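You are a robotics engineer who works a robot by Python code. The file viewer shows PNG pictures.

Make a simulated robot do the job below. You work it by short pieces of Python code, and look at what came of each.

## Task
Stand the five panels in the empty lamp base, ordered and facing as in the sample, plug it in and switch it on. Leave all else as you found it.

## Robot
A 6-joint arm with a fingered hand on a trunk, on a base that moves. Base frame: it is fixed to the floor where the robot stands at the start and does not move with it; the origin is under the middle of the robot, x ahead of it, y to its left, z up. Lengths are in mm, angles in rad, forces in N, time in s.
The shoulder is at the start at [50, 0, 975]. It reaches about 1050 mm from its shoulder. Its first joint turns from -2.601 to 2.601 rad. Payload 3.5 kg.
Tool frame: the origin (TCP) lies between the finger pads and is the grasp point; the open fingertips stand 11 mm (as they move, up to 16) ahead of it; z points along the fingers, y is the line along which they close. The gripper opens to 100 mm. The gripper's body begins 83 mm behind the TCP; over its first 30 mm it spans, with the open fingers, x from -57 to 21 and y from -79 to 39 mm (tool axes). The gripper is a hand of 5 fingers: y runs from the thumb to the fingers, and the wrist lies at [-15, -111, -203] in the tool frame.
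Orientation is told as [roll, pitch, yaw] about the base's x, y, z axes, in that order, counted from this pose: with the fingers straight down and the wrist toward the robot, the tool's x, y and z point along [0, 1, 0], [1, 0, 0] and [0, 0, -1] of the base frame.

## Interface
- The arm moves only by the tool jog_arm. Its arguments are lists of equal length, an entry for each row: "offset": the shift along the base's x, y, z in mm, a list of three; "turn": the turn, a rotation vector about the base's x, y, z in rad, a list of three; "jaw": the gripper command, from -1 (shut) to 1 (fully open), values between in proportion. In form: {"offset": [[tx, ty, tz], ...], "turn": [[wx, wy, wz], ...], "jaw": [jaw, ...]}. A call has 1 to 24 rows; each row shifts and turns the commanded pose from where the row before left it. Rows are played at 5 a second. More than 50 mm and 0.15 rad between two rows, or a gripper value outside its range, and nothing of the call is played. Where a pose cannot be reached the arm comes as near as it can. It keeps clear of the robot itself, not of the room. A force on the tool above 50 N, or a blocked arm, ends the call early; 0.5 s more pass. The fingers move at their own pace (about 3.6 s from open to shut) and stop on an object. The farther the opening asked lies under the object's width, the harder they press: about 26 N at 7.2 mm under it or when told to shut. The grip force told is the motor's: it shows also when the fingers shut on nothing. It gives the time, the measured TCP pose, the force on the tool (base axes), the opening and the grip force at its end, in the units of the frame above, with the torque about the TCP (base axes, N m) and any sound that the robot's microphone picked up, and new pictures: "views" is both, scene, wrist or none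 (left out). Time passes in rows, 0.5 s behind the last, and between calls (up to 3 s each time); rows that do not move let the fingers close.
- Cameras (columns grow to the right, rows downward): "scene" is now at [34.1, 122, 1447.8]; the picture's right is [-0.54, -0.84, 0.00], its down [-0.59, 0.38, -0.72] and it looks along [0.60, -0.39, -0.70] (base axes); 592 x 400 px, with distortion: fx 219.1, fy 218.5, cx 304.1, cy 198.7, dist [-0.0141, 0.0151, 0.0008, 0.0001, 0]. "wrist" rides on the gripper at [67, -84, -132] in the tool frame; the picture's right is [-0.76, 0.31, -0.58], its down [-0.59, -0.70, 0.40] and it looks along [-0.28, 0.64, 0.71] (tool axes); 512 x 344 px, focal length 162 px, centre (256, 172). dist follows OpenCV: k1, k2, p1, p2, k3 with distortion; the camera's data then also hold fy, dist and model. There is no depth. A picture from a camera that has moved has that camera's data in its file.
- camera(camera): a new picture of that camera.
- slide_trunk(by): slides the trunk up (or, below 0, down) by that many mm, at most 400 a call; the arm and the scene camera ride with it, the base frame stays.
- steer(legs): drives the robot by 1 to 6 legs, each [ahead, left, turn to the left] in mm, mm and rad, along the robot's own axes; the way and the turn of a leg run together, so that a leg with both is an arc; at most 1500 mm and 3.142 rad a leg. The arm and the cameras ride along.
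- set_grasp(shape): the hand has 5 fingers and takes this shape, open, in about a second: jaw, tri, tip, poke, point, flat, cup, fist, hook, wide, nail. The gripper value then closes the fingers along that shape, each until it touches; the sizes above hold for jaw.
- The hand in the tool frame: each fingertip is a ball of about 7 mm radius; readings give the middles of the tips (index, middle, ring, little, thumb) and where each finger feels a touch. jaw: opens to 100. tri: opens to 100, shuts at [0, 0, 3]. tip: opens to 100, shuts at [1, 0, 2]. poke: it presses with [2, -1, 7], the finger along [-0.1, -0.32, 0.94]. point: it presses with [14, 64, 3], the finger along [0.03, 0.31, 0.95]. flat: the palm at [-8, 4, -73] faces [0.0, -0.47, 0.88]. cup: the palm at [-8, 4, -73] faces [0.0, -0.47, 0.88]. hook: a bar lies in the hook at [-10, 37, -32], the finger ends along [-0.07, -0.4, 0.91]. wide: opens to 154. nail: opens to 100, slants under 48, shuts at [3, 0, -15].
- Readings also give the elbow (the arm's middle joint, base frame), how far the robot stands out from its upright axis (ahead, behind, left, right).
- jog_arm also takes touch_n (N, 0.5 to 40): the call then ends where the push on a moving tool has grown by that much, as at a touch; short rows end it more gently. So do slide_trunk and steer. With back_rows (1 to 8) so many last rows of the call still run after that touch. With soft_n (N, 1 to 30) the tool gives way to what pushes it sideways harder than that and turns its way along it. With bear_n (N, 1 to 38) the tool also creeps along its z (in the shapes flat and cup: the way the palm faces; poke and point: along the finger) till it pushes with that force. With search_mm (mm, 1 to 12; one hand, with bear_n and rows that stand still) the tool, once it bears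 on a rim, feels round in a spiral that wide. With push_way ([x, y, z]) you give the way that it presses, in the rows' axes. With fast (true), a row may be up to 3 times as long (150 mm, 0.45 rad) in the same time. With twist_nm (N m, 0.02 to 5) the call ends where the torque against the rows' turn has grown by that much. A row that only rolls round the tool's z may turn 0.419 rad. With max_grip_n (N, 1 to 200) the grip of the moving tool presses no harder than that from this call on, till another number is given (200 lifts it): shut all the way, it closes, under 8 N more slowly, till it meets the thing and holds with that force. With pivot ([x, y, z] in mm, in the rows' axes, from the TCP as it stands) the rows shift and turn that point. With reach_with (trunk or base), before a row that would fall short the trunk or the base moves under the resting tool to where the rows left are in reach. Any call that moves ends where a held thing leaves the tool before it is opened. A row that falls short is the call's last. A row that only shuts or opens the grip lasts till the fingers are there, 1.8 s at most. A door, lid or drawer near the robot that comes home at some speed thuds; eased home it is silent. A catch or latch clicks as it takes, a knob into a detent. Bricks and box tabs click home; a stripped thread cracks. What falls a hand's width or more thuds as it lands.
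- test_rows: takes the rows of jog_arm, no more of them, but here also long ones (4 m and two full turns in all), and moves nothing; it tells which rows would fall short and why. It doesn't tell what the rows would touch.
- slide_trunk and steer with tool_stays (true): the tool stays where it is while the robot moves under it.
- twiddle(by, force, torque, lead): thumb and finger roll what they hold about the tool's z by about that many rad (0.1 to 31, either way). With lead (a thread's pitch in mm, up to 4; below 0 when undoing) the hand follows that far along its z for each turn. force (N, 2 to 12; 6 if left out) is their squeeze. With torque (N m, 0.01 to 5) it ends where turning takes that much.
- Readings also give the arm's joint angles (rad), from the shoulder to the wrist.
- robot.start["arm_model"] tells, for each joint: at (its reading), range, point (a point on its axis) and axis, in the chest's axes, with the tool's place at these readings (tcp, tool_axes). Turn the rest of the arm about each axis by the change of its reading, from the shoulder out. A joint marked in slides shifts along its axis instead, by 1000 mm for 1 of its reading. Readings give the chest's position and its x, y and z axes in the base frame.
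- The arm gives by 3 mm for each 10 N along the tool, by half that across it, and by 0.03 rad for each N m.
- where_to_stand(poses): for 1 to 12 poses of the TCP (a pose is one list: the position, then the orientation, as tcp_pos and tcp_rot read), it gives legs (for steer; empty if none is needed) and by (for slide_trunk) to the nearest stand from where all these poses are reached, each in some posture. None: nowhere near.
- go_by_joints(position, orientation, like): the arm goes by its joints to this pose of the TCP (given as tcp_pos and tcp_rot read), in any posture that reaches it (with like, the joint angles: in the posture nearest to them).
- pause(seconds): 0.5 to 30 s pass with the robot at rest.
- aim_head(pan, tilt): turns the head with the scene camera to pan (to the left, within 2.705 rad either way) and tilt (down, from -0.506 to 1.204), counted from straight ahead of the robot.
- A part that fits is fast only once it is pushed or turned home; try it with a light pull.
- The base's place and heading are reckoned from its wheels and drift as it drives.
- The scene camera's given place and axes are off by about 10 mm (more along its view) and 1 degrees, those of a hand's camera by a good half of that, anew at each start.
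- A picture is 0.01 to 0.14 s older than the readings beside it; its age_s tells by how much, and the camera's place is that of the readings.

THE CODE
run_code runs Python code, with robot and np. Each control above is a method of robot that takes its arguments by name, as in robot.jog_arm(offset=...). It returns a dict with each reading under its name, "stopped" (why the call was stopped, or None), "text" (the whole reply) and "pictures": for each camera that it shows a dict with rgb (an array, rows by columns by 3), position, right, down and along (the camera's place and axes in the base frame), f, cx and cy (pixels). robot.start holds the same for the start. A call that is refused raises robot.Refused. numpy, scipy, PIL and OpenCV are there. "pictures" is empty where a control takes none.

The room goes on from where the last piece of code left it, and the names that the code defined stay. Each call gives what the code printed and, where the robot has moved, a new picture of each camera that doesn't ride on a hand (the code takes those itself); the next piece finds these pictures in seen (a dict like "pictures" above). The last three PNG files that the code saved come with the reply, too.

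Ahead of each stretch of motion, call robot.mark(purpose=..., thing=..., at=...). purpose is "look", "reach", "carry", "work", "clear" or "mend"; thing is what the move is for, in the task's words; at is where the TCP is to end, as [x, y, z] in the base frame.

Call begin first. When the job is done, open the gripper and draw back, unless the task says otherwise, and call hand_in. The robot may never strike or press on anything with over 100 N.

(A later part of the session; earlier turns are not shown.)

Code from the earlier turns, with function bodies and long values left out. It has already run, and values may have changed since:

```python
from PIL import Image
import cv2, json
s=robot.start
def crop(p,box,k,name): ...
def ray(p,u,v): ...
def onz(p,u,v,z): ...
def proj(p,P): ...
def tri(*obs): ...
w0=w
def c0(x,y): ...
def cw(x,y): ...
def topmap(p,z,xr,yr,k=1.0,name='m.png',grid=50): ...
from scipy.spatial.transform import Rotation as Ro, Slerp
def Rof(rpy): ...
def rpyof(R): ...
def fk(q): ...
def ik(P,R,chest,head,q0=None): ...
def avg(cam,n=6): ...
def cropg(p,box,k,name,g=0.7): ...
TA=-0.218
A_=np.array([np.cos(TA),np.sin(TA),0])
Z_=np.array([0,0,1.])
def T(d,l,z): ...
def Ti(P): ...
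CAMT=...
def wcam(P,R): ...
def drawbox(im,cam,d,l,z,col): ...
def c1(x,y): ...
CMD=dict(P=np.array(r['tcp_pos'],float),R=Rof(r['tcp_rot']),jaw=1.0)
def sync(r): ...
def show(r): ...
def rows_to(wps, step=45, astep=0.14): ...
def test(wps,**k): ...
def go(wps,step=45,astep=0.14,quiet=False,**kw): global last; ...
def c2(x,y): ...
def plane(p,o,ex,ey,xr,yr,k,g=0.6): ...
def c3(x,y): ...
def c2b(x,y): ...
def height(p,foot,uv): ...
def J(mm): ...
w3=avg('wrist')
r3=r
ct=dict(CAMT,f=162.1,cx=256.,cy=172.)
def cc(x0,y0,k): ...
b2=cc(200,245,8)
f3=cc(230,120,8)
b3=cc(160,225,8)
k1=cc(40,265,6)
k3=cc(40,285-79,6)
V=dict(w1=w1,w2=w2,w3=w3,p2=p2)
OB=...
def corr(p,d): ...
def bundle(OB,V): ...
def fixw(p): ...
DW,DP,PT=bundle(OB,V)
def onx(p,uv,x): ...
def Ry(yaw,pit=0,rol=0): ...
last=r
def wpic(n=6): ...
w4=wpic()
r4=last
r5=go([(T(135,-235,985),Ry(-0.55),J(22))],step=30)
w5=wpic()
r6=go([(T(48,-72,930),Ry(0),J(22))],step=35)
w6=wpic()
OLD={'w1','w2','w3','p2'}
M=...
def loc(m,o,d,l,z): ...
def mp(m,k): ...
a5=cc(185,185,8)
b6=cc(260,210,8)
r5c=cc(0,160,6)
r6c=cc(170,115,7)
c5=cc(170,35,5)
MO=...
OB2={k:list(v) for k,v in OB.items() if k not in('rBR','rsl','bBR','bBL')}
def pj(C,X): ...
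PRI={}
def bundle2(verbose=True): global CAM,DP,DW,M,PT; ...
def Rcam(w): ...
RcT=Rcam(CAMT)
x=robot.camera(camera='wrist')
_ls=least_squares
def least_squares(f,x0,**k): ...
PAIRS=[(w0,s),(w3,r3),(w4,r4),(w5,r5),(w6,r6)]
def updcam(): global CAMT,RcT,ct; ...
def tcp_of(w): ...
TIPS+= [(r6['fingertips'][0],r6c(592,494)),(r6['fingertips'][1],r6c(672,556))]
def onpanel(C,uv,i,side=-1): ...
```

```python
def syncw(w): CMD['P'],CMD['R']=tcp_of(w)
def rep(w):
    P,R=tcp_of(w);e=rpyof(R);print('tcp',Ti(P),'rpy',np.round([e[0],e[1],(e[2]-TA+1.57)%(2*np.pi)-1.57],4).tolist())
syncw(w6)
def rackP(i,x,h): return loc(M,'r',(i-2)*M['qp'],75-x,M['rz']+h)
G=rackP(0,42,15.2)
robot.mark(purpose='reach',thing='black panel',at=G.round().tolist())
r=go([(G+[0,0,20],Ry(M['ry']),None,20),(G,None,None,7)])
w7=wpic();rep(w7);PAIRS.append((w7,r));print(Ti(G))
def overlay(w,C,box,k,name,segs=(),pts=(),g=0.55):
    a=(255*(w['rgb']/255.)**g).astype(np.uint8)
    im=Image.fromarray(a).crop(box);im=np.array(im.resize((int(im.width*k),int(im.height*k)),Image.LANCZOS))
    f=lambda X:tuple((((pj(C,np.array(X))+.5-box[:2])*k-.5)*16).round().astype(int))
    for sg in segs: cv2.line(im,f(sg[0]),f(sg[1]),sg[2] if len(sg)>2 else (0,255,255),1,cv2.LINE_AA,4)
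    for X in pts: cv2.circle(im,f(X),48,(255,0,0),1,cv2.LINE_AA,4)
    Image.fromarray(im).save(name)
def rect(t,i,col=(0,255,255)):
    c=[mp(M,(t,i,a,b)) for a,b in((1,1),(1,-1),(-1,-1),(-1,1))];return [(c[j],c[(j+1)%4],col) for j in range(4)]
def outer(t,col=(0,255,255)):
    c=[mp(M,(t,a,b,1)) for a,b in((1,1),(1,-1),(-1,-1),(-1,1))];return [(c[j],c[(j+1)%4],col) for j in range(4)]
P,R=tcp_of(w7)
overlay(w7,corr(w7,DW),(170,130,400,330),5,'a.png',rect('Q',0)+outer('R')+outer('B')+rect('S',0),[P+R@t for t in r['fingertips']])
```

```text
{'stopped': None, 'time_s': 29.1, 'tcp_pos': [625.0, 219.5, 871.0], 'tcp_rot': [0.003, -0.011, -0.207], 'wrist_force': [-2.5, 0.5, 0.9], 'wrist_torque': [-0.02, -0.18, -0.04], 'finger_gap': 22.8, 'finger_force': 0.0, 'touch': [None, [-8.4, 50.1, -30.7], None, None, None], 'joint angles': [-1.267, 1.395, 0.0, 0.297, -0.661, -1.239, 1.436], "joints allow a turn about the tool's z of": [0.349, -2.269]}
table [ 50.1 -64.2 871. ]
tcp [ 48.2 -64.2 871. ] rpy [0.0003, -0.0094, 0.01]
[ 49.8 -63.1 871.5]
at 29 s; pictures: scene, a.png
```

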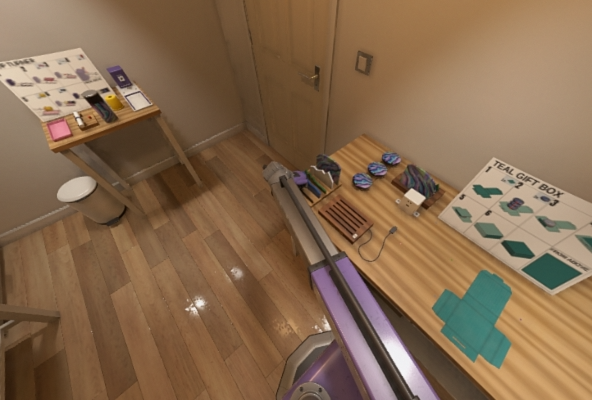

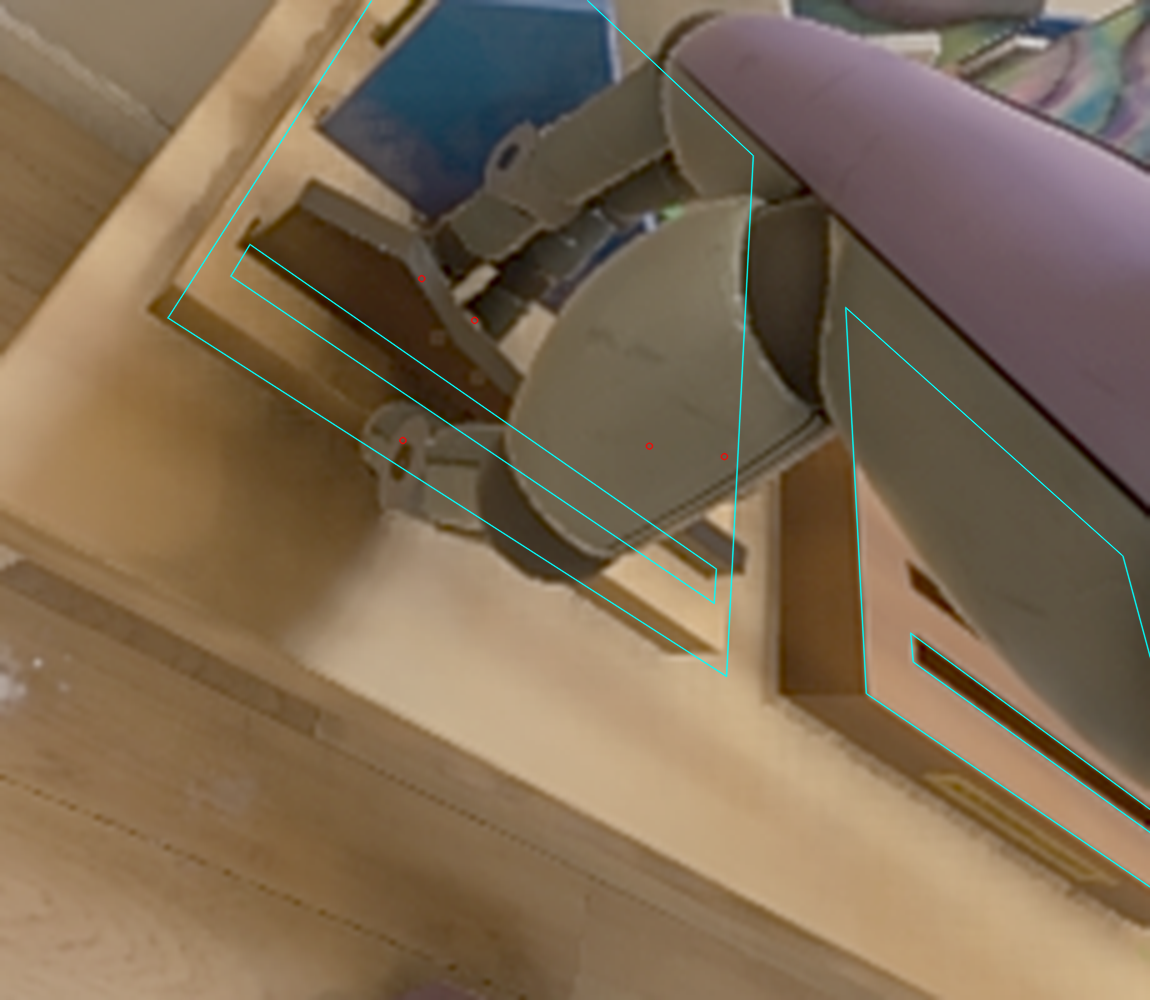

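```python
r7=last;W7=corr(w7,DW);c7=cc(170,130,5)
for n,uv,k in [('RFL',(174,288),('R',-1,1,1)),('RFR',(724,654),('R',-1,-1,1)),('Q0L',(235,245),('Q',0,-1,1)),('Q0Lb',(255,217),('Q',0,1,1)),('Q0R',(713,580),('Q',0,-1,-1)),('Q1L',(313,126),('Q',1,-1,1)),('Q2L',(369,40),('Q',2,-1,1))]:
    print(n,Ti(onz(W7,*c7(*uv),M['rz'])),Ti(mp(M,k)))
cT=corr(ct,DW)
for n,uv,xs in [('iDIP',(268,462),(8,9,11)),('iPIP',(385,365),(7,9,11)),('mDIP',(365,497),(-8.5,)),('mPIP',(490,390),(-8.5,)),('tIP',(178,868),(-2,2,5)),('tMCP',(385,915),(0,4,8))]:
    print(n,[onx(cT,f3(*uv),x) for x in xs])
P,R=tcp_of(w7)
overlay(w7,W7,(220,100,350,260),7,'a.png',[],[P+R@t for t in r7['fingertips']]+[P+R@[-8.4,50.1,-30.7]],0.45)
overlay(w5,cT,(230,120,350,260),8,'b.png',[],[np.array(t) for t in r5['fingertips']]+[np.array([-8.4,50.1,-30.7]),np.array([-8.4,42,-31])],0.45)
print(r7['text'])
```

```text
RFL [ 35.3 -11.4 856.3] [ 29.3 -13.6 856.3]
RFR [  35.8 -177.5  856.3] [  31.  -178.9  856.3]
Q0L [ 51.6 -17.  856.3] [ 44.8 -19.7 856.3]
Q0Lb [ 60.4 -17.4 856.3] [ 53.9 -19.6 856.3]
Q0R [  52.  -171.4  856.3] [  46.3 -172.5  856.3]
Q1L [ 92.5 -17.5 856.3] [ 84.8 -19.3 856.3]
Q2L [131.  -17.8 856.3] [124.8 -18.9 856.3]
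iDIP [array([ 8. , 24. , -9.5]), array([  9. ,  22.1, -11.6]), array([ 11. ,  18.4, -15.6])]
iPIP [array([  7. ,  31.5, -30.1]), array([  9. ,  27.7, -33.4]), array([ 11. ,  23.8, -36.8])]
mDIP [array([-8.5, 29.9, -9.8])]
mPIP [array([ -8.5,  38.5, -32.7])]
tIP [array([ -2. , -30.5,  -4.2]), array([  2. , -33.8, -11.5]), array([  5. , -36.3, -17. ])]
tMCP [array([  0., -43., -46.]), array([  4. , -45.7, -51.1]), array([  8. , -48.5, -56.2])]
time_s: 29.1
tcp_pos: [625.0, 219.5, 871.0]
tcp_rot: [0.003, -0.011, -0.207]
wrist_force: [-2.5, 0.5, 0.9]
wrist_torque: [-0.02, -0.18, -0.04]
finger_gap: 22.8
finger_force: 0.0
shape: tri
fingertips: [[8.6, 18.1, 4.3], [-7.6, 17.0, 3.7], [-23.1, -17.1, -41.0], [-32.6, -15.5, -48.9], [-0.3, -18.9, 3.0]]
touch: [-, [-8.4, 50.1, -30.7], -, -, -]
joint angles: [-1.267, 1.395, 0.0, 0.297, -0.661, -1.239, 1.436]
elbow: [458.6, 142.4, 1090.6]
joints allow a turn about the tool's z of: [0.349, -2.269]
trunk travel left (down, up): [-706.0, 4.0]
robot x, y, heading: [80.4, -425.6, -0.215]
stands out: [445.0, 338.0, 832.0, 310.0]
chest position: [83.6, -425.8, 1211.8]
chest axes: [[0.9774, -0.2113, 0.0003], [0.2113, 0.9774, -0.0024], [0.0002, 0.0024, 1.0]]
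head pan, tilt: [0.848, 0.948]
at 29 s; pictures: a.png, b.png
```

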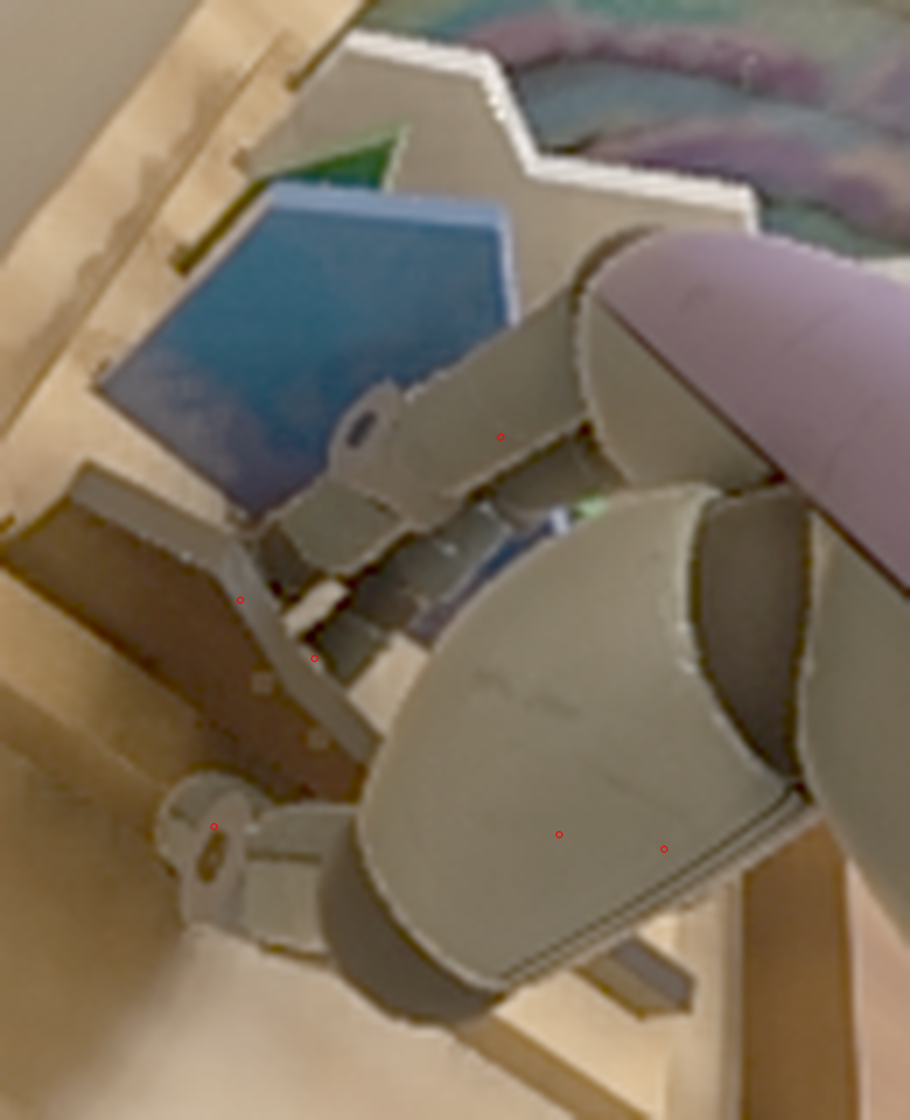

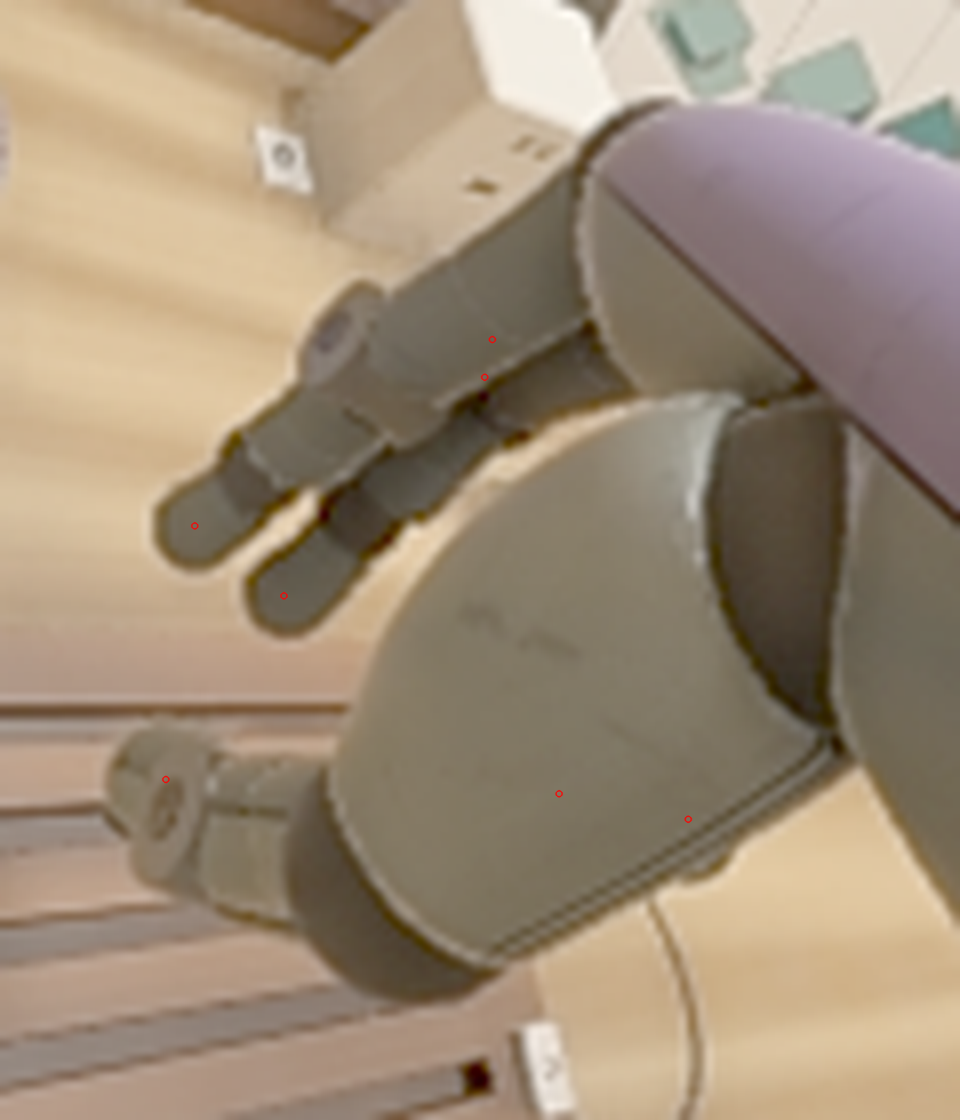

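```python
RK=dict(rd=M['rd']+5.8,rl=M['rl']+1.3,ry=M['ry']-0.0068)
def rackP(i,x,h): return loc(RK,'r',(i-2)*40,75-x,M['rz']+h)
G=rackP(0,40,15.6)-2.0*A_;print(Ti(G))
robot.mark(purpose='mend',thing='black panel',at=G.round().tolist())
r=go([(G,Ry(RK['ry'],-0.17),None)],astep=0.06)
robot.mark(purpose='reach',thing='black panel',at=G.round().tolist())
r=go([(None,None,-1)],max_grip_n=12);print(r['fingertips'])
w8=wpic();rep(w8);PAIRS.append((w8,r));r8=r
P,R=tcp_of(w8)
overlay(w8,corr(w8,DW),(180,130,340,280),7,'a.png',[],[P+R@t for t in r['fingertips']],0.45)
```

```text
[ 53.9 -59.2 871.9]
{'stopped': None, 'time_s': 30.2, 'tcp_pos': [630.6, 221.0, 870.6], 'tcp_rot': [0.01, -0.17, -0.216], 'wrist_force': [-0.1, 0.7, -0.4], 'wrist_torque': [-0.01, 0.0, 0.02], 'finger_gap': 23.4, 'finger_force': 0.1, 'joint angles': [-1.302, 1.368, 0.0, 0.297, -0.838, -1.23, 1.546], "joints allow a turn about the tool's z of": [0.349, -2.443]}
table [ 55.2 -61.5 870.6]
{'stopped': None, 'time_s': 32.1, 'tcp_pos': [631.9, 221.1, 872.4], 'tcp_rot': [0.01, -0.17, -0.214], 'wrist_force': [1.2, 0.1, 2.2], 'mean force': [0.46, -0.34, 0.54], 'wrist_torque': [-0.03, -0.03, 0.03], 'finger_gap': 8.8, 'finger_force': 11.8, 'touch': [[8.3, 2.9, 2.7], [-8.5, 3.6, 4.1], None, None, [-0.3, -5.5, 2.3]], 'joint angles': [-1.3, 1.368, 0.0, 0.297, -0.838, -1.23, 1.545], "joints allow a turn about the tool's z of": [0.349, -2.443]}
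table [ 56.5 -61.1 872.4]
[[8.1, 7.0, 1.5], [-8.0, 7.1, 5.2], [-23.2, -18.6, -49.1], [-32.8, -18.4, -57.6], [-0.3, -10.9, 0.4]]
tcp [ 54.5 -60.8 871.6] rpy [0.0076, -0.1699, 0.003]
at 32 s; pictures: scene, a.png
```

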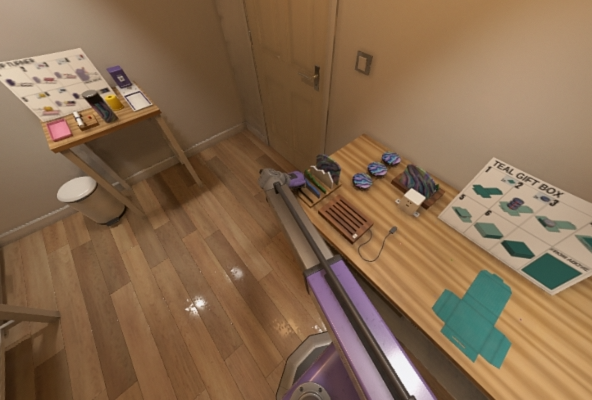

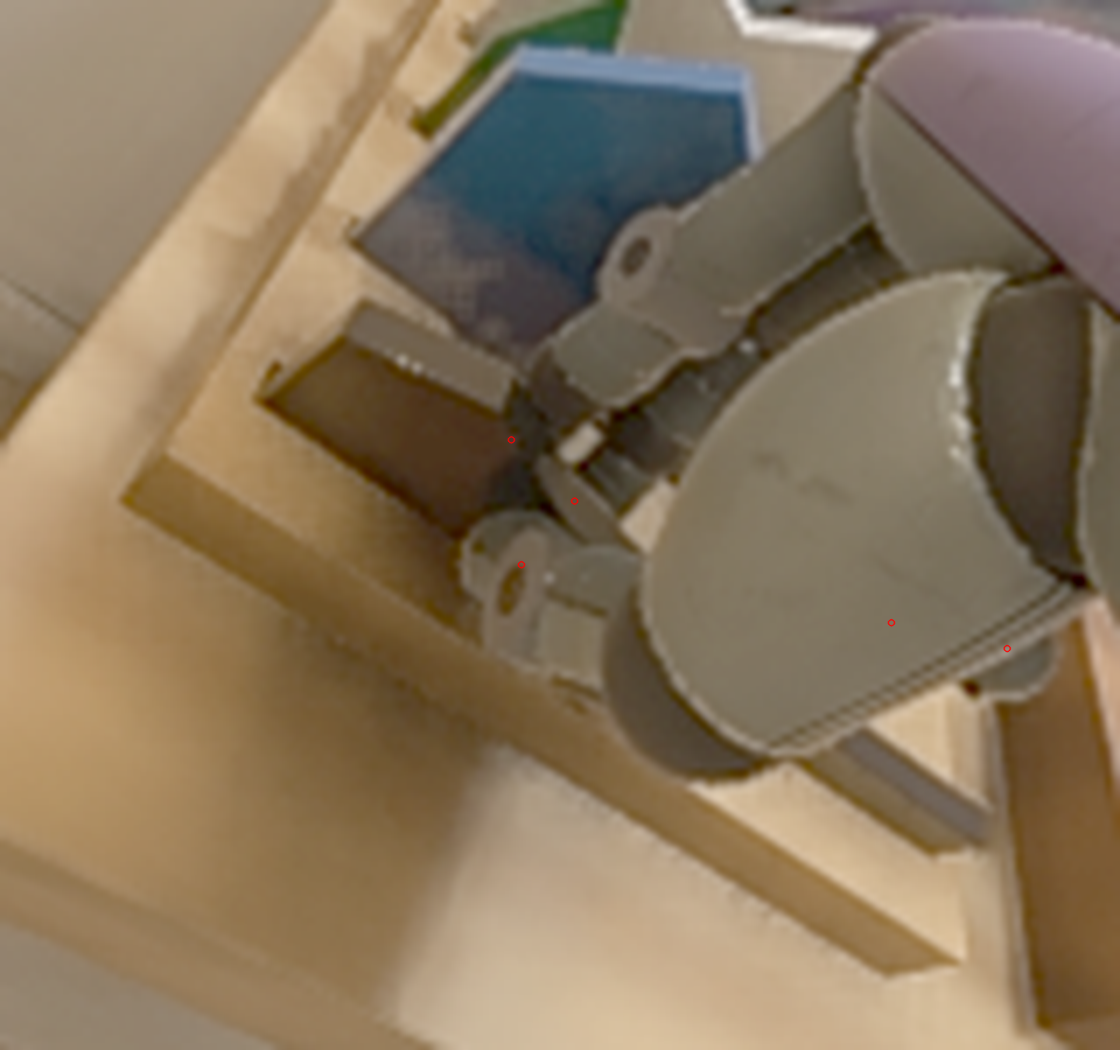

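```python
robot.mark(purpose='carry',thing='black panel',at=T(65,-352,883).round().tolist())
G=CMD['P'].copy()
r=go([(G+16*Z_-1.5*A_,None,None,5.5),(G+60*Z_-12*A_,Ry(RK['ry'],-0.08),None,22)]);print(r['fingertips'])
w9=wpic();rep(w9);PAIRS.append((w9,r));r9=r
P,R=tcp_of(w9)
overlay(w9,corr(w9,DW),(195,150,340,275),8,'a.png',[],[P+R@t for t in r['touch'] if t],0.45)
```

```text
{'stopped': None, 'time_s': 33.7, 'tcp_pos': [617.3, 224.8, 931.8], 'tcp_rot': [-0.001, -0.085, -0.212], 'wrist_force': [-0.2, -0.1, 0.6], 'wrist_torque': [0.03, -0.04, 0.03], 'finger_gap': 8.0, 'finger_force': 11.8, 'touch': [[10.3, 3.9, 1.4], [-9.4, 0.9, 3.7], None, None, [0.9, -5.3, 2.4]], 'joint angles': [-1.297, 1.461, 0.0, 0.286, -0.728, -1.306, 1.44], "joints allow a turn about the tool's z of": [0.349, -2.443]}
table [ 41.4 -60.7 931.8]
[[9.0, 8.9, 1.9], [-10.2, 6.2, 5.0], [-22.4, -19.0, -55.5], [-32.4, -16.3, -63.3], [2.4, -10.5, 2.4]]
tcp [ 41.7 -62.7 931.9] rpy [-0.0018, -0.0838, 0.0041]
at 34 s; pictures: scene, a.png
```

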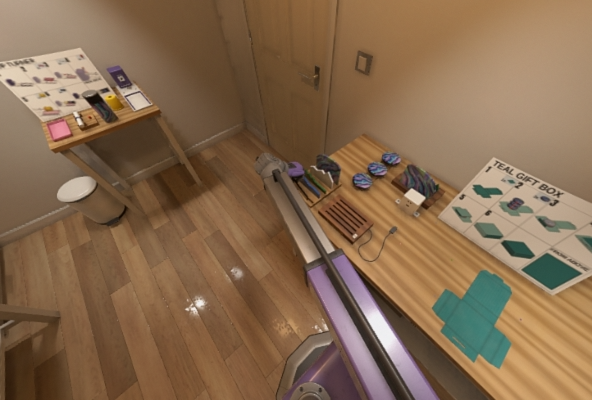

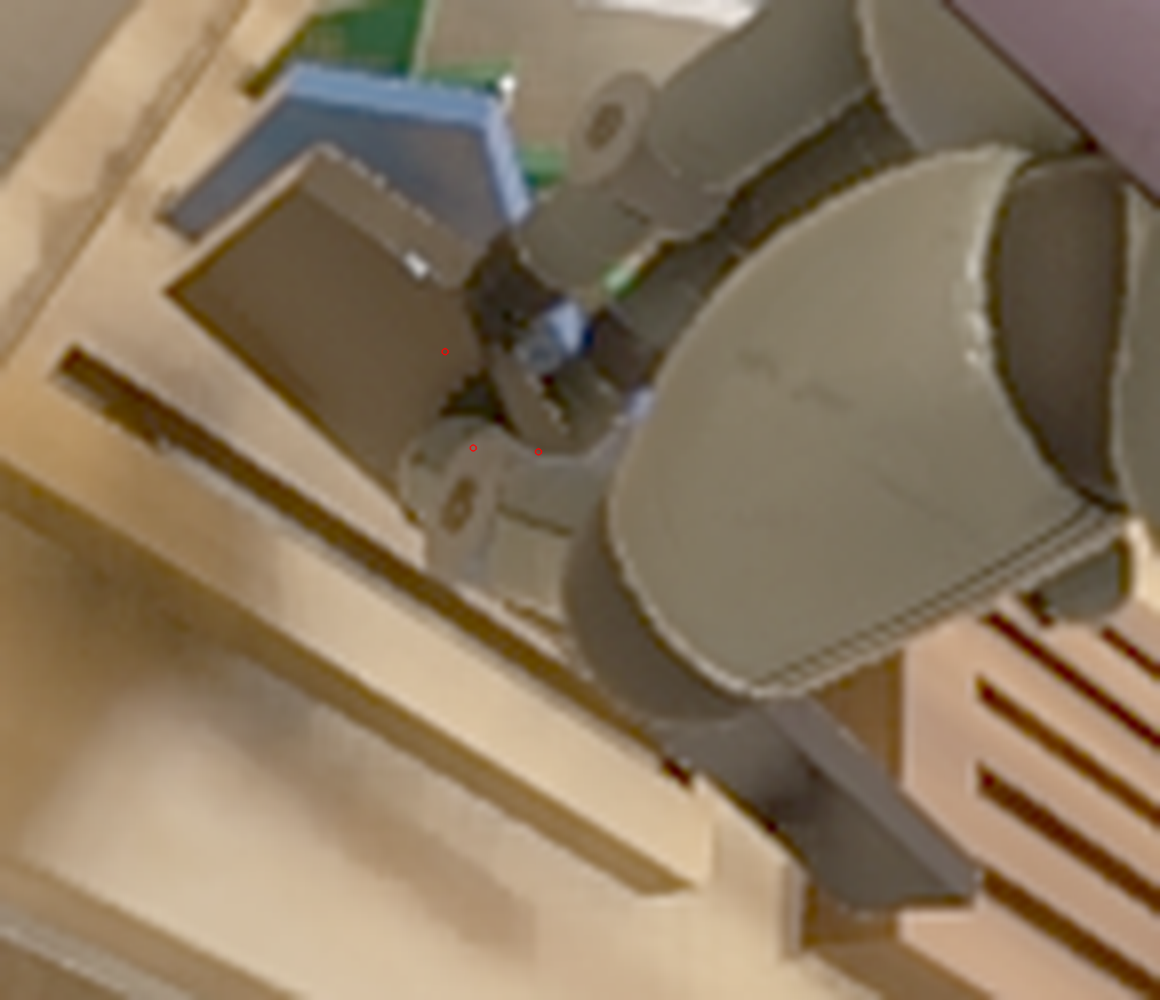

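```python
# panel frame: origin bottom middle; X toward its rack-left end (=tool x), Y to the back (=tool y), Z down (=tool z)
TH=7.6;BUR=10.0;PL=75.0
def pp(x,side,h,bur=None,th=None):
    return np.array([(75-x)*PL/75,side*(th or TH)/2,0. if h is None else -(h+(bur or BUR))])
def fitpanel(obs,r,x0,hsd=0.8,lines=()):
    cT=corr(ct,DW);tch=r['touch'];hs=sorted({(x,h) for x,s_,h,uv in obs if h is not None})
    def f(v):
        Rp=Ro.from_rotvec(v[3:6]).as_matrix();e=[]
        for x,s_,h,uv in obs:
            hh=None if h is None else h+v[8+hs.index((x,h))]
            e+=list((pj(cT,v[:3]+Rp@pp(x,s_,hh,v[6],v[7]))-uv)/0.3)
        for uv in lines:
            a=pj(cT,v[:3]+Rp@pp(0,-1,None,v[6],v[7]));b=pj(cT,v[:3]+Rp@pp(150,-1,None,v[6],v[7]));d=(b-a)/np.linalg.norm(b-a)
            e.append((d[0]*(uv[1]-a[1])-d[1]*(uv[0]-a[0]))/0.3)
        for i,sg in((0,1),(1,1),(4,-1)):
            if tch[i] and abs(tch[i][1])<12: e.append(((Rp.T@(np.array(tch[i])-v[:3]))[1]-sg*v[7]/2)/0.6)
        return np.r_[e,(v[6]-BUR)/1.0,(v[7]-TH)/0.3,v[8:]/hsd]
    o=_ls(f,np.r_[x0,0,0,0,BUR,TH,np.zeros(len(hs))]);sd=np.sqrt(np.diag(np.linalg.inv(o.jac.T@o.jac)))
    print('panel',o.x,'\nsd',sd[:8],'\nres',o.fun.round(1));return o.x[:3],Ro.from_rotvec(o.x[3:6]).as_matrix()
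h8=cc(195,150,8)
tp,Rp=fitpanel([(0,-1,None,h8(163,290)),(0,-1,24.2,h8(300,187)),(0,1,24.2,h8(323,143)),(22.2,-1,32.7,h8(447,293)),(150,-1,None,h8(852,915)),(150,-1,11,h8(975,903)),(150,1,11,h8(978,870))],r9,[-35,0,26],hsd=1.5)
W9=corr(w9,DW)
for n,uv in [('Q0Lf',(48,378)),('Q0Lb',(74,343)),('Q0Rf',(690,793)),('RFR',(703,887)),('Q1L',(152,217))]: print(n,Ti(onz(W9,*h8(*uv),M['rz'])))
for n,uv,k in [('S0b',(978,760),('S',0,1,1)),('S0f',(979,797),('S',0,-1,1)),('S1b',(977,672),('S',1,1,1))]: print(n,Ti(onz(W9,*h8(*uv),M['bz'])),Ti(mp(M,k)))
```

```text
panel [-31.202  -6.857  25.845   0.047   0.032   0.143  10.108   7.142   1.538
  -2.6     1.306] 
sd [0.275 0.402 0.633 0.017 0.007 0.003 0.765 0.215] 
res [-0.8 -0.2 -1.3 -2.1  0.8  1.8  1.   0.8  0.5 -0.1 -0.6  2.8  0.3 -2.7
 -0.  -0.1 -1.   0.1 -1.5  1.  -1.7  0.9]
Q0Lf [ 52.5 -19.4 856.3]
Q0Lb [ 60.7 -20.  856.3]
Q0Rf [  51.4 -170.9  856.3]
RFR [  36.2 -177.5  856.3]
Q1L [ 92.1 -19.7 856.3]
S0b [  90.7 -244.6  868.6] [  68.3 -242.3  868.6]
S0f [  82.2 -244.8  868.6] [  60.4 -242.4  868.6]
S1b [ 112.6 -244.7  868.6] [  90.4 -242.   868.6]
at 34 s; pictures: none, as the robot has not moved
```

```python
CH=np.array(last['chest position']);HD=-0.213
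def slotpose(i,flip,h,tp,Rp):
    Rt=Ry(M['by']+(np.pi if flip else 0))@Rp.T
    return loc(M,'b',(i-2)*M['sp'],0,M['bz']+h)-Rt@tp,Rt
P,R=slotpose(0,True,7,tp,Rp);print(Ti(P),rpyof(R))
qF=[-0.8,1.45,0,0.19,0.48,-1.9,-2.28]
print(ik(P,R,CH,HD,qF),ik(P+20*Z_,R,CH,HD,qF))
wps=[(T(50,-215,940),Ry(1.65,-0.04),None),(P+20*Z_,R,None),(P,None,None,10)]
rows,_=rows_to(wps);t=robot.test_rows(**{k:v[:24] for k,v in rows.items()})['text'];print(len(rows['jaw']),t)
if t.startswith('every row'):
    robot.mark(purpose='carry',thing='black panel',at=(P-17*Z_).round().tolist())
    r=go(wps,astep=0.149);print(r['fingertips'])
    w10=wpic();rep(w10);PAIRS.append((w10,r));r10=r
    crop(w10,(0,0,512,344),2,'w.png')
    overlay(w10,corr(w10,DW),(195,150,340,275),8,'a.png',[],[],0.5)
    overlay(w10,corr(w10,DW),(80,130,340,344),4.5,'b.png',sum([rect('S',i) for i in range(5)],[])+outer('B'),[],0.6)
```

```text
[  64.5 -350.6  900.6] [-0.035 -0.044  3.079]
[-0.798  1.404 -0.     0.208  0.45  -1.936 -2.459] [-0.798  1.432  0.     0.205  0.455 -1.962 -2.445]
26 every row is in reach
fingertips at the last pose, as now bent (base frame): [[568.0, -73.0, 919.0], [572.0, -54.0, 916.0], [600.0, -45.0, 975.0], [599.0, -36.0, 984.0], [587.0, -67.0, 918.0]]
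{'stopped': None, 'time_s': 40.0, 'tcp_pos': [579.1, -65.2, 900.5], 'tcp_rot': [-0.029, -0.048, 3.078], 'wrist_force': [0.0, -0.1, -0.6], 'wrist_torque': [-0.01, 0.02, 0.02], 'finger_gap': 4.1, 'finger_force': 12.0, 'touch': [[9.2, 3.7, 2.1], [-9.8, 0.8, 3.7], None, None, [-0.1, -5.7, 2.0]], 'joint angles': [-0.799, 1.408, 0.0, 0.208, 0.449, -1.943, -2.454], "joints allow a turn about the tool's z of": [4.887, -0.175]}
table [  66.8 -352.1  900.5]
[[8.7, 8.6, 1.6], [-9.7, 6.2, 3.9], [-22.4, -19.0, -55.5], [-32.4, -16.3, -63.3], [-0.1, -10.9, 1.8]]
tcp [  63.7 -351.8  899.9] rpy [-0.0272, -0.0487, 3.2958]
at 40 s; pictures: scene, w.png, a.png, b.png
```

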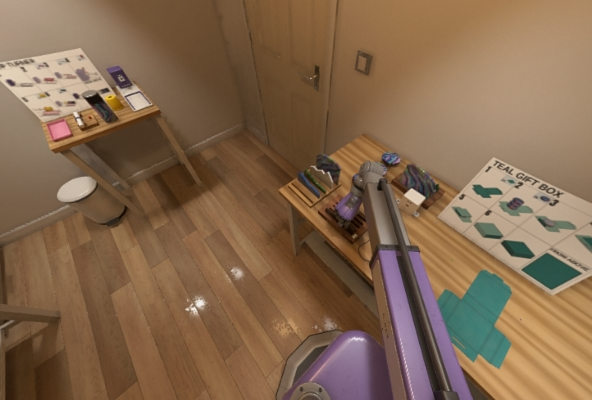

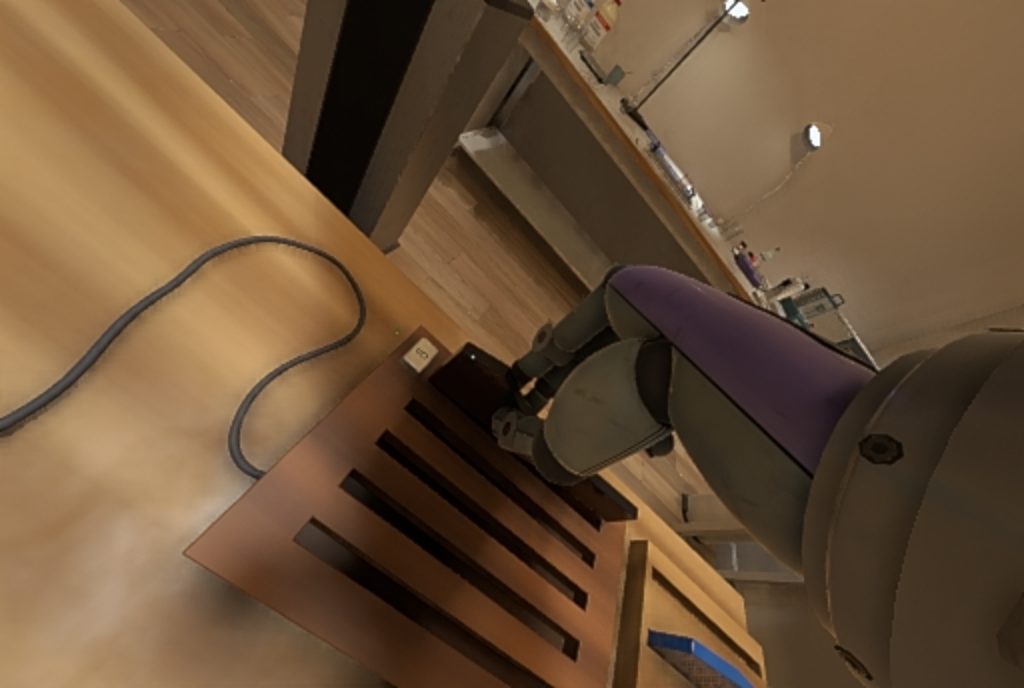

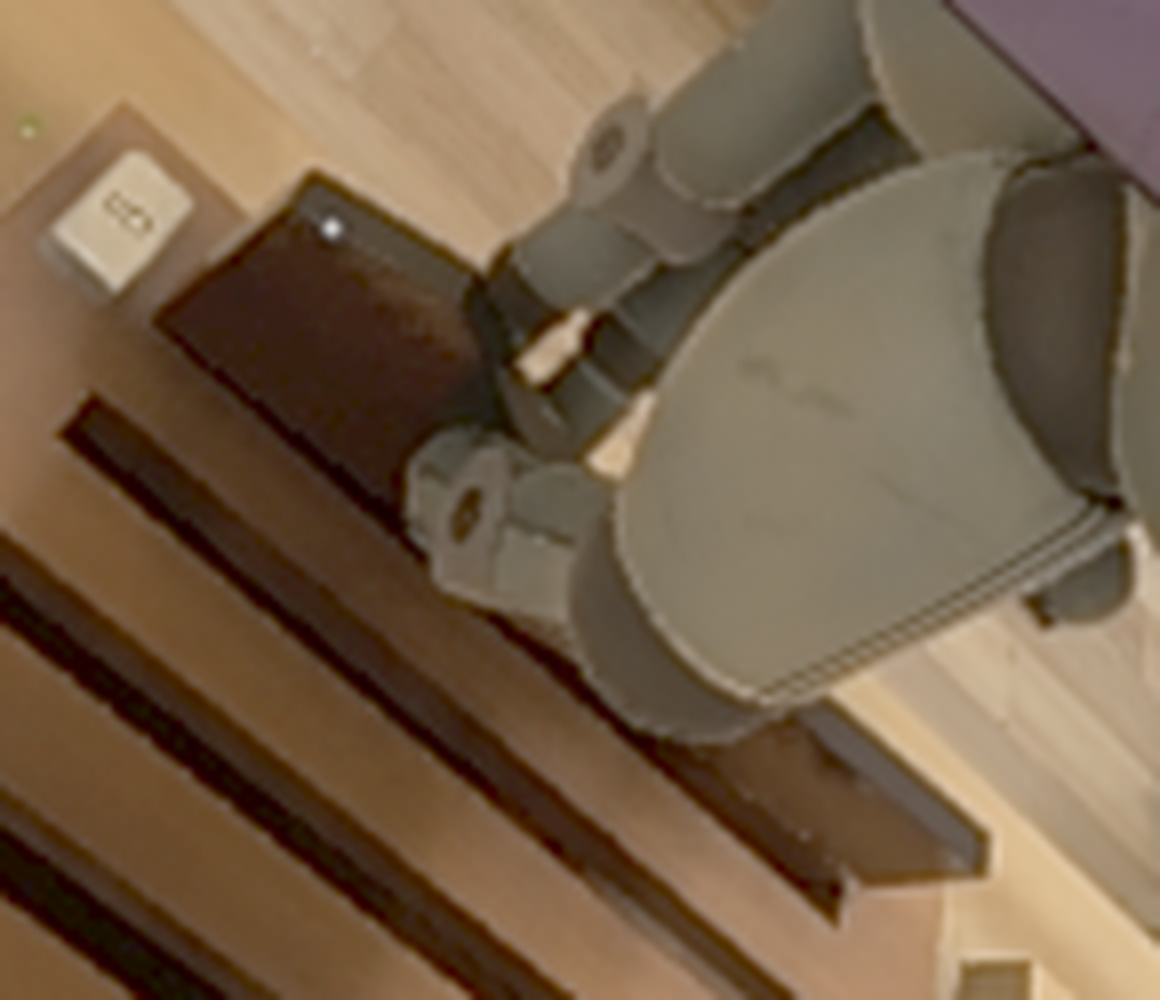

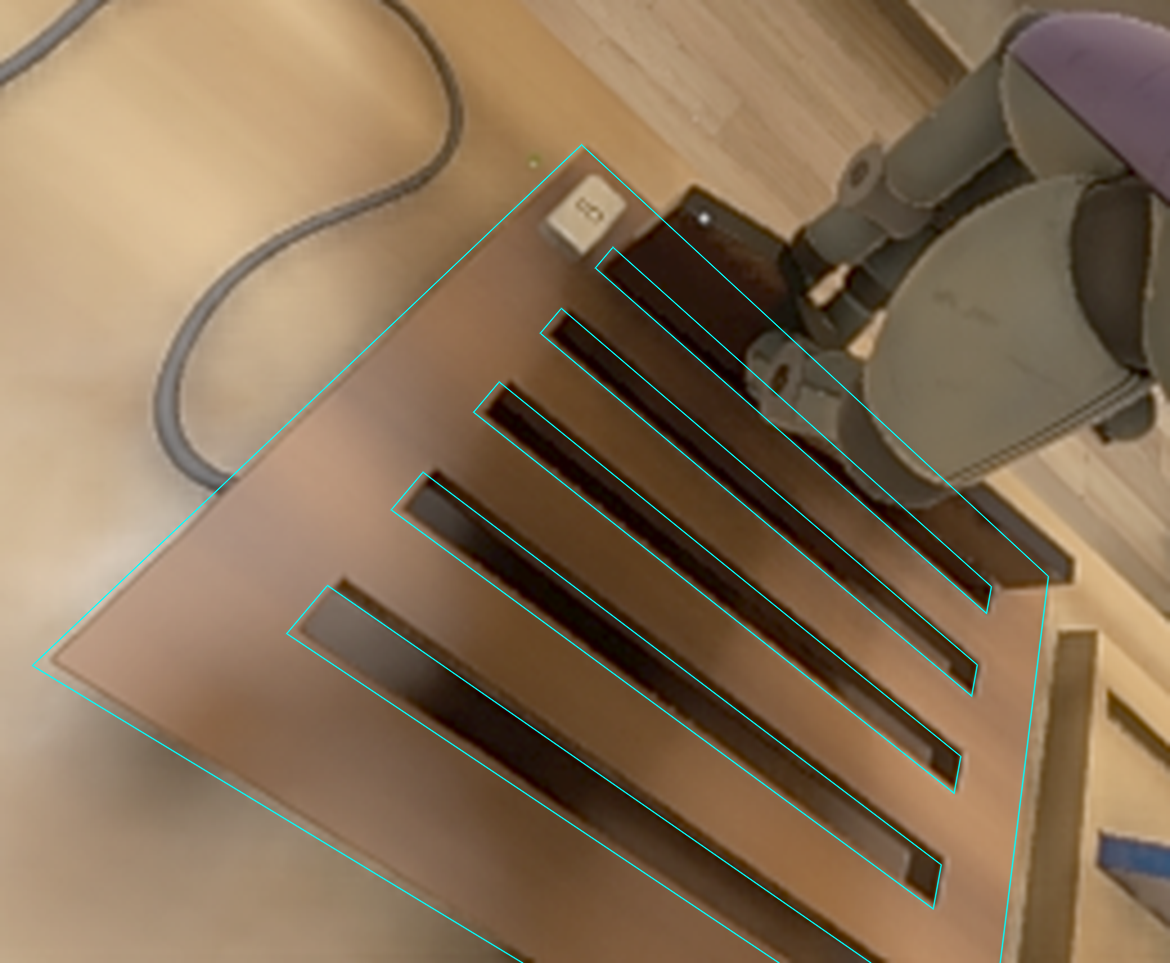

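```python
from scipy.ndimage import map_coordinates
HM=np.zeros((344,512),np.uint8)
cv2.fillPoly(HM,[(np.array([(478,425),(490,360),(530,310),(610,255),(730,280),(880,360),(960,325),(1024,320),(1024,688),(835,688),(795,585),(680,460),(650,465),(570,505),(540,495),(490,465)])/2).astype(np.int32)],1)
def segkeys(slots):
    ks=[]
    for i in slots:
        c=[('S',i,a,b) for a,b in((1,1),(1,-1),(-1,-1),(-1,1))];ks+=[(c[j],c[(j+1)%4],('S',i,0,0)) for j in range(4)]
    return ks
def edges(w,C,keys,mask,rng=2.0,sp=5):
    im=w['rgb'].astype(float);ch=1.6*im[...,0]-0.8*im[...,2];out=[]
    for ka,kb,kc in keys:
        a,b,c=[mp(M,k) for k in(ka,kb,kc)]
        pa,pb=pj(C,a),pj(C,b);L=np.linalg.norm(pb-pa);t=(pb-pa)/L;n=np.array([-t[1],t[0]])
        if (pj(C,c)-pa)@n>0: n=-n
        ss=[L/2] if L<22 else np.arange(5,L-5,sp)
        for s_ in ss:
            q=pa+t*s_
            if not(4<q[0]<507 and 4<q[1]<339) or mask[int(q[1]),int(q[0])]: continue
            o=np.arange(-rng-1,rng+1.01,0.125);tt=np.linspace(-1,1,5)*(min(2,L/4))
            g=q+o[:,None,None]*n+tt[None,:,None]*t
            pr=map_coordinates(ch,[g[...,1],g[...,0]],order=1).mean(1)
            d=pr[8:]-pr[:-8];oo=o[4:-4];j=int(np.argmax(d))
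            if d[j]<9 or j<4 or j>len(d)-5: continue
            wv=np.clip(d-0.5*d[j],0,None)*(abs(oo-oo[j])<1.3)
            out.append((ka,kb,q+n*(wv@oo)/wv.sum(),0.2 if L<22 else 0.5))
    return out
def eres(C,m,E):
    cache={};e=[]
    for ka,kb,q,sd in E:
        if (ka,kb) not in cache:
            a,b=pj(C,mp(m,ka)),pj(C,mp(m,kb));cache[ka,kb]=(a,(b-a)/np.linalg.norm(b-a))
        a,d=cache[ka,kb];e.append((d[0]*(q[1]-a[1])-d[1]*(q[0]-a[0]))/sd)
    return np.array(e)
def fitview(w,slots,poly=None,pts=(),sig=(1,1,1,.004,.004,.004)):
    mask=HM.copy()
    for pl in (poly or []): cv2.fillPoly(mask,[np.array(pl).round().astype(np.int32)],1)
    d=np.zeros(6);E=[]
    def f(d): 
        C=corr(w,DW+d);return np.r_[eres(C,M,E),np.ravel([(pj(C,mp(M,k))-uv)/0.3 for k,uv in pts]),d/sig]
    if pts: d=least_squares(f,d,loss='soft_l1').x
    for rng in(2.5,1.5,1.2):
        E=edges(w,corr(w,DW+d),segkeys(slots),mask,rng);d=least_squares(f,d,loss='soft_l1').x
    print('view',d[:3].round(2),(1000*d[3:]).round(1),len(E),'edge pts, rms px',np.sqrt(np.mean((eres(corr(w,DW+d),M,E)*[e[3] for e in E])**2)).round(2))
    return corr(w,DW+d),E
g10=cc(80,130,4.5)
pts10=[(('B',1,-1,1),g10(48,661)),(('B',-1,-1,1),h8(122,98)),(('S',4,1,-1),g10(299,629)),(('S',4,-1,-1),g10(343,576)),(('S',1,1,-1),h8(55,434)),(('S',1,-1,-1),h8(92,392)),(('S',0,1,1),h8(838,929))]
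C10,E10=fitview(w10,[1,2,3,4],pts=pts10)
EO={'w10':E10}
for n in('w3','w4','w5','w6'):
    ww=V[n]
    EO[n]=edges(ww,CAM[n],segkeys(range(5)),HM if n!='w3' and n!='w4' else cv2.dilate(HM,np.ones((9,9))),1.5)
V['w10']=w10;MO+=[('w10',k,uv) for k,uv in pts10]
import re
src_patch=True
def bundle2(verbose=True):
    global M,DW,DP,PT,CAM
    names=list(OB2);X0=np.array([PT[n] if n in PT else tri(*[(V[v],*uv) for v,uv in OB2[n]])[0] for n in names]);vn=list(V);mk=list(M)
    n0=16;n1=n0+6*len(vn);n2=n1+len(mk)
    def cams(x):
        dv=x[n0:n1].reshape(-1,6);C={}
        Rs=Ro.from_euler('z',x[15]).as_matrix();c=T(100,-300,0)
        for i,v in enumerate(vn):
            q=corr(V[v],(x[:6] if v[0]=='w' else x[6:12])+dv[i])
            if v in OLD:
                q['position']=c+Rs@(q['position']-c)+x[12:15]
                for k in('right','down','along'): q[k]=Rs@q[k]
            C[v]=q
        return C
    def f(x):
        C=cams(x);m=dict(zip(mk,x[n1:n2]));X=x[n2:].reshape(-1,3)
        e=[(pj(C[v],mp(m,k))-uv)/0.35 for v,k,uv in MO]
        e+=[(pj(C[v],X[i])-uv)/0.4 for i,n in enumerate(names) for v,uv in OB2[n]]
        cT=corr(ct,x[:6]);e+=[(pj(cT,np.array(t))-uv)/1.0 for t,uv in TIPS]
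        return np.r_[np.ravel(e),np.concatenate([eres(C[v],m,EO[v]) for v in EO]),x[:6]/[4,4,5,.007,.007,.007],x[6:12]/[7,7,12,.012,.012,.012],x[12:16]/[8,8,1,.01],(x[n0:n1].reshape(-1,6)/[.5,.5,.5,.002,.002,.002]).ravel(),[(m[k]-a)/b for k,(a,b) in PRI.items()]]
    o=least_squares(f,np.r_[DW,DP,np.zeros(n1-12),[M[k] for k in mk],X0.ravel()],loss='soft_l1')
    sd=np.sqrt(np.diag(np.linalg.inv(o.jac.T@o.jac)));x=o.x
    DW,DP=x[:6],x[6:12];M=dict(zip(mk,x[n1:n2]));PT=dict(zip(names,x[n2:].reshape(-1,3)));CAM=cams(x)
    print('dw',DW,sd[:6],'rms',np.sqrt(np.mean(o.fun**2)))
    print({k:(round(float(M[k]),4 if k[1]=='y' else 2),round(float(s_),3)) for k,s_ in zip(mk,sd[n1:n2])})
    for v,d in zip(vn,x[n0:n1].reshape(-1,6)): print(v,d[:3].round(2),(d[3:]*1000).round(1))
updcam();bundle2()
overlay(w10,C10,(200,165,250,215),16,'a.png',[],[],0.4)
overlay(w10,C10,(275,225,325,275),16,'b.png',[],[],0.4)
```

```text
view [-1.71 -0.1  -1.43] [ 0.9  1.8 -2.1] 195 edge pts, rms px 0.43
dw [-2.105  0.579 -7.84   0.005  0.005  0.006] [0.586 0.564 0.958 0.002 0.002 0.002] rms 0.6497096080409159
{'bd': (109.26, 0.407), 'bl': (-316.74, 0.412), 'bz': (869.45, 0.967), 'by': (0.0121, 0.003), 'bD': (65.88, 0.207), 'bL': (99.6, 0.284), 'sL': (75.55, 0.208), 'sW': (4.21, 0.027), 'sp': (22.07, 0.062), 'tz': (841.71, 1.093), 'sdep': (9.4, 1.023), 'rd': (129.62, 0.615), 'rl': (-94.44, 0.526), 'rz': (857.16, 1.06), 'ry': (0.0119, 0.003), 'rD': (100.13, 0.309), 'rL': (82.76, 0.254), 'qL': (76.52, 0.224), 'qW': (4.52, 0.179), 'qp': (40.07, 0.131)}
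w1 [ 0.12 -0.54 -0.33] [ 0.9 -0.2 -0.8]
w2 [ 0.12 -0.15  0.03] [0.4 0.7 1.6]
w3 [-0.1   0.36  0.75] [ 0.  -0.3 -0. ]
p2 [-0.03 -0.03  0.  ] [-0.1 -0.3 -0. ]
w4 [0.   0.21 0.05] [-0.4  0.3  0.2]
w5 [-0.05  0.34 -0.27] [-1.7  0.6  0.1]
w6 [ 0.03 -0.01  0.3 ] [-0.2 -0.6  0.3]
w10 [-0.11  0.08 -0.47] [ 0.2  0.1 -0.7]
at 40 s; pictures: a.png, b.png
```

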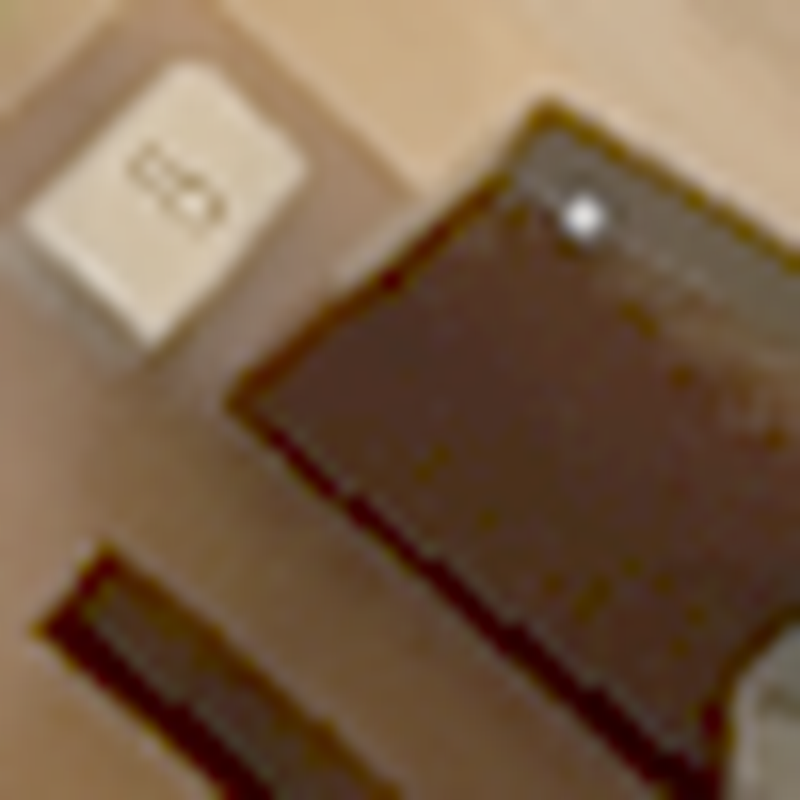

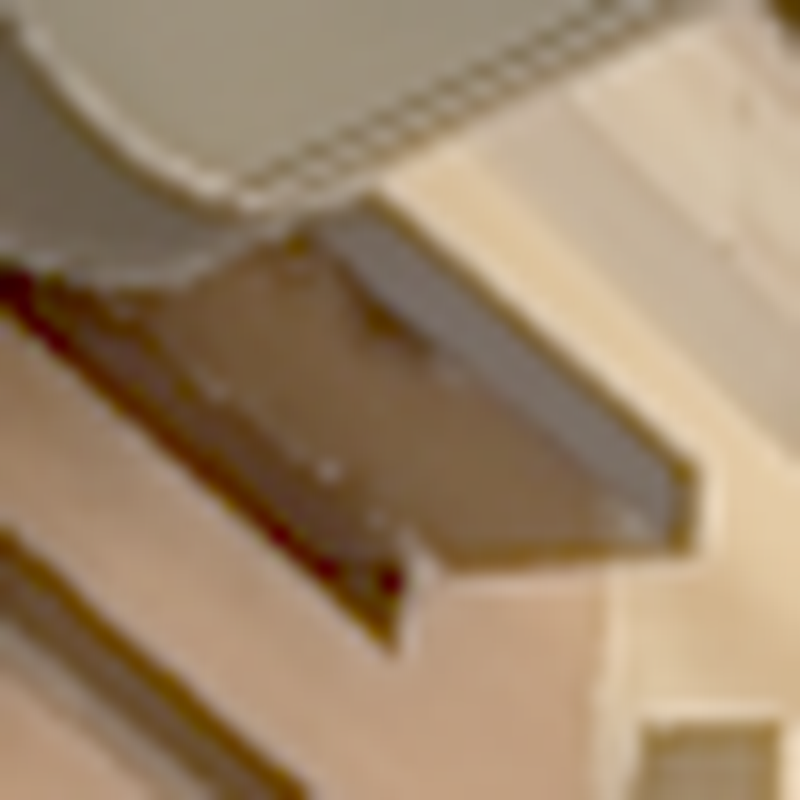

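```python
L16=cc(200,165,16);R16=cc(275,225,16)
C10,E10=fitview(w10,[1,2,3,4],pts=pts10)
tp,Rp=fitpanel([(0,-1,None,L16(238,394)),(0,-1,24.8,L16(503,172)),(0,1,24.8,L16(545,92)),(150,-1,None,R16(434,574)),(150,-1,12,R16(693,556)),(150,1,12,R16(700,465))],r10,[-35,0,26],hsd=1.5,lines=[R16(215,392),R16(328,474),L16(520,630),L16(365,503)])
def panel_world(C,tp,Rp):
    cT=corr(ct,DW);Rt=Rcam(C)@Rcam(cT).T;Pt=C['position']-Rt@cT['position']
    return Pt+Rt@tp,Rt@Rp,Pt,Rt
def slotrel(X,i):
    o=loc(M,'b',(i-2)*M['sp'],0,M['bz']);return (Ro.from_euler('z',-(TA+M['by'])).apply(X-o)).round(2)
def report(C,tp,Rp,i,flip):
    Pw,Rw,Pt,Rt=panel_world(C,tp,Rp)
    print('mid',slotrel(Pw,i),'near end',slotrel(Pw+Rw@[75,0,0],i),'far end',slotrel(Pw+Rw@[-75,0,0],i),'lean',round(float(-Rw[:,2]@A_),3))
    return Pt,Rt
Pt,Rt=report(C10,tp,Rp,0,True)
```

```text
view [-0.26  0.29 -0.61] [ 1.4  1.1 -0.6] 203 edge pts, rms px 0.21
panel [-32.993  -5.712  27.446   0.046   0.019   0.093  10.997   7.412   1.13
   1.114] 
sd [0.291 0.407 0.683 0.016 0.007 0.003 0.785 0.218] 
res [-1.6 -0.6 -0.9  0.3  1.6  0.9  1.4  0.  -0.1  0.1 -0.2 -0.7  0.1 -1.4
  0.6  0.4  0.9 -0.8 -0.9  1.  -0.6  0.8  0.7]
mid [-1.89 -0.91  4.09] near end [  1.8  -75.82   3.62] far end [-5.58 73.99  4.56] lean 0.007
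at 40 s; pictures: none, as the robot has not moved
```

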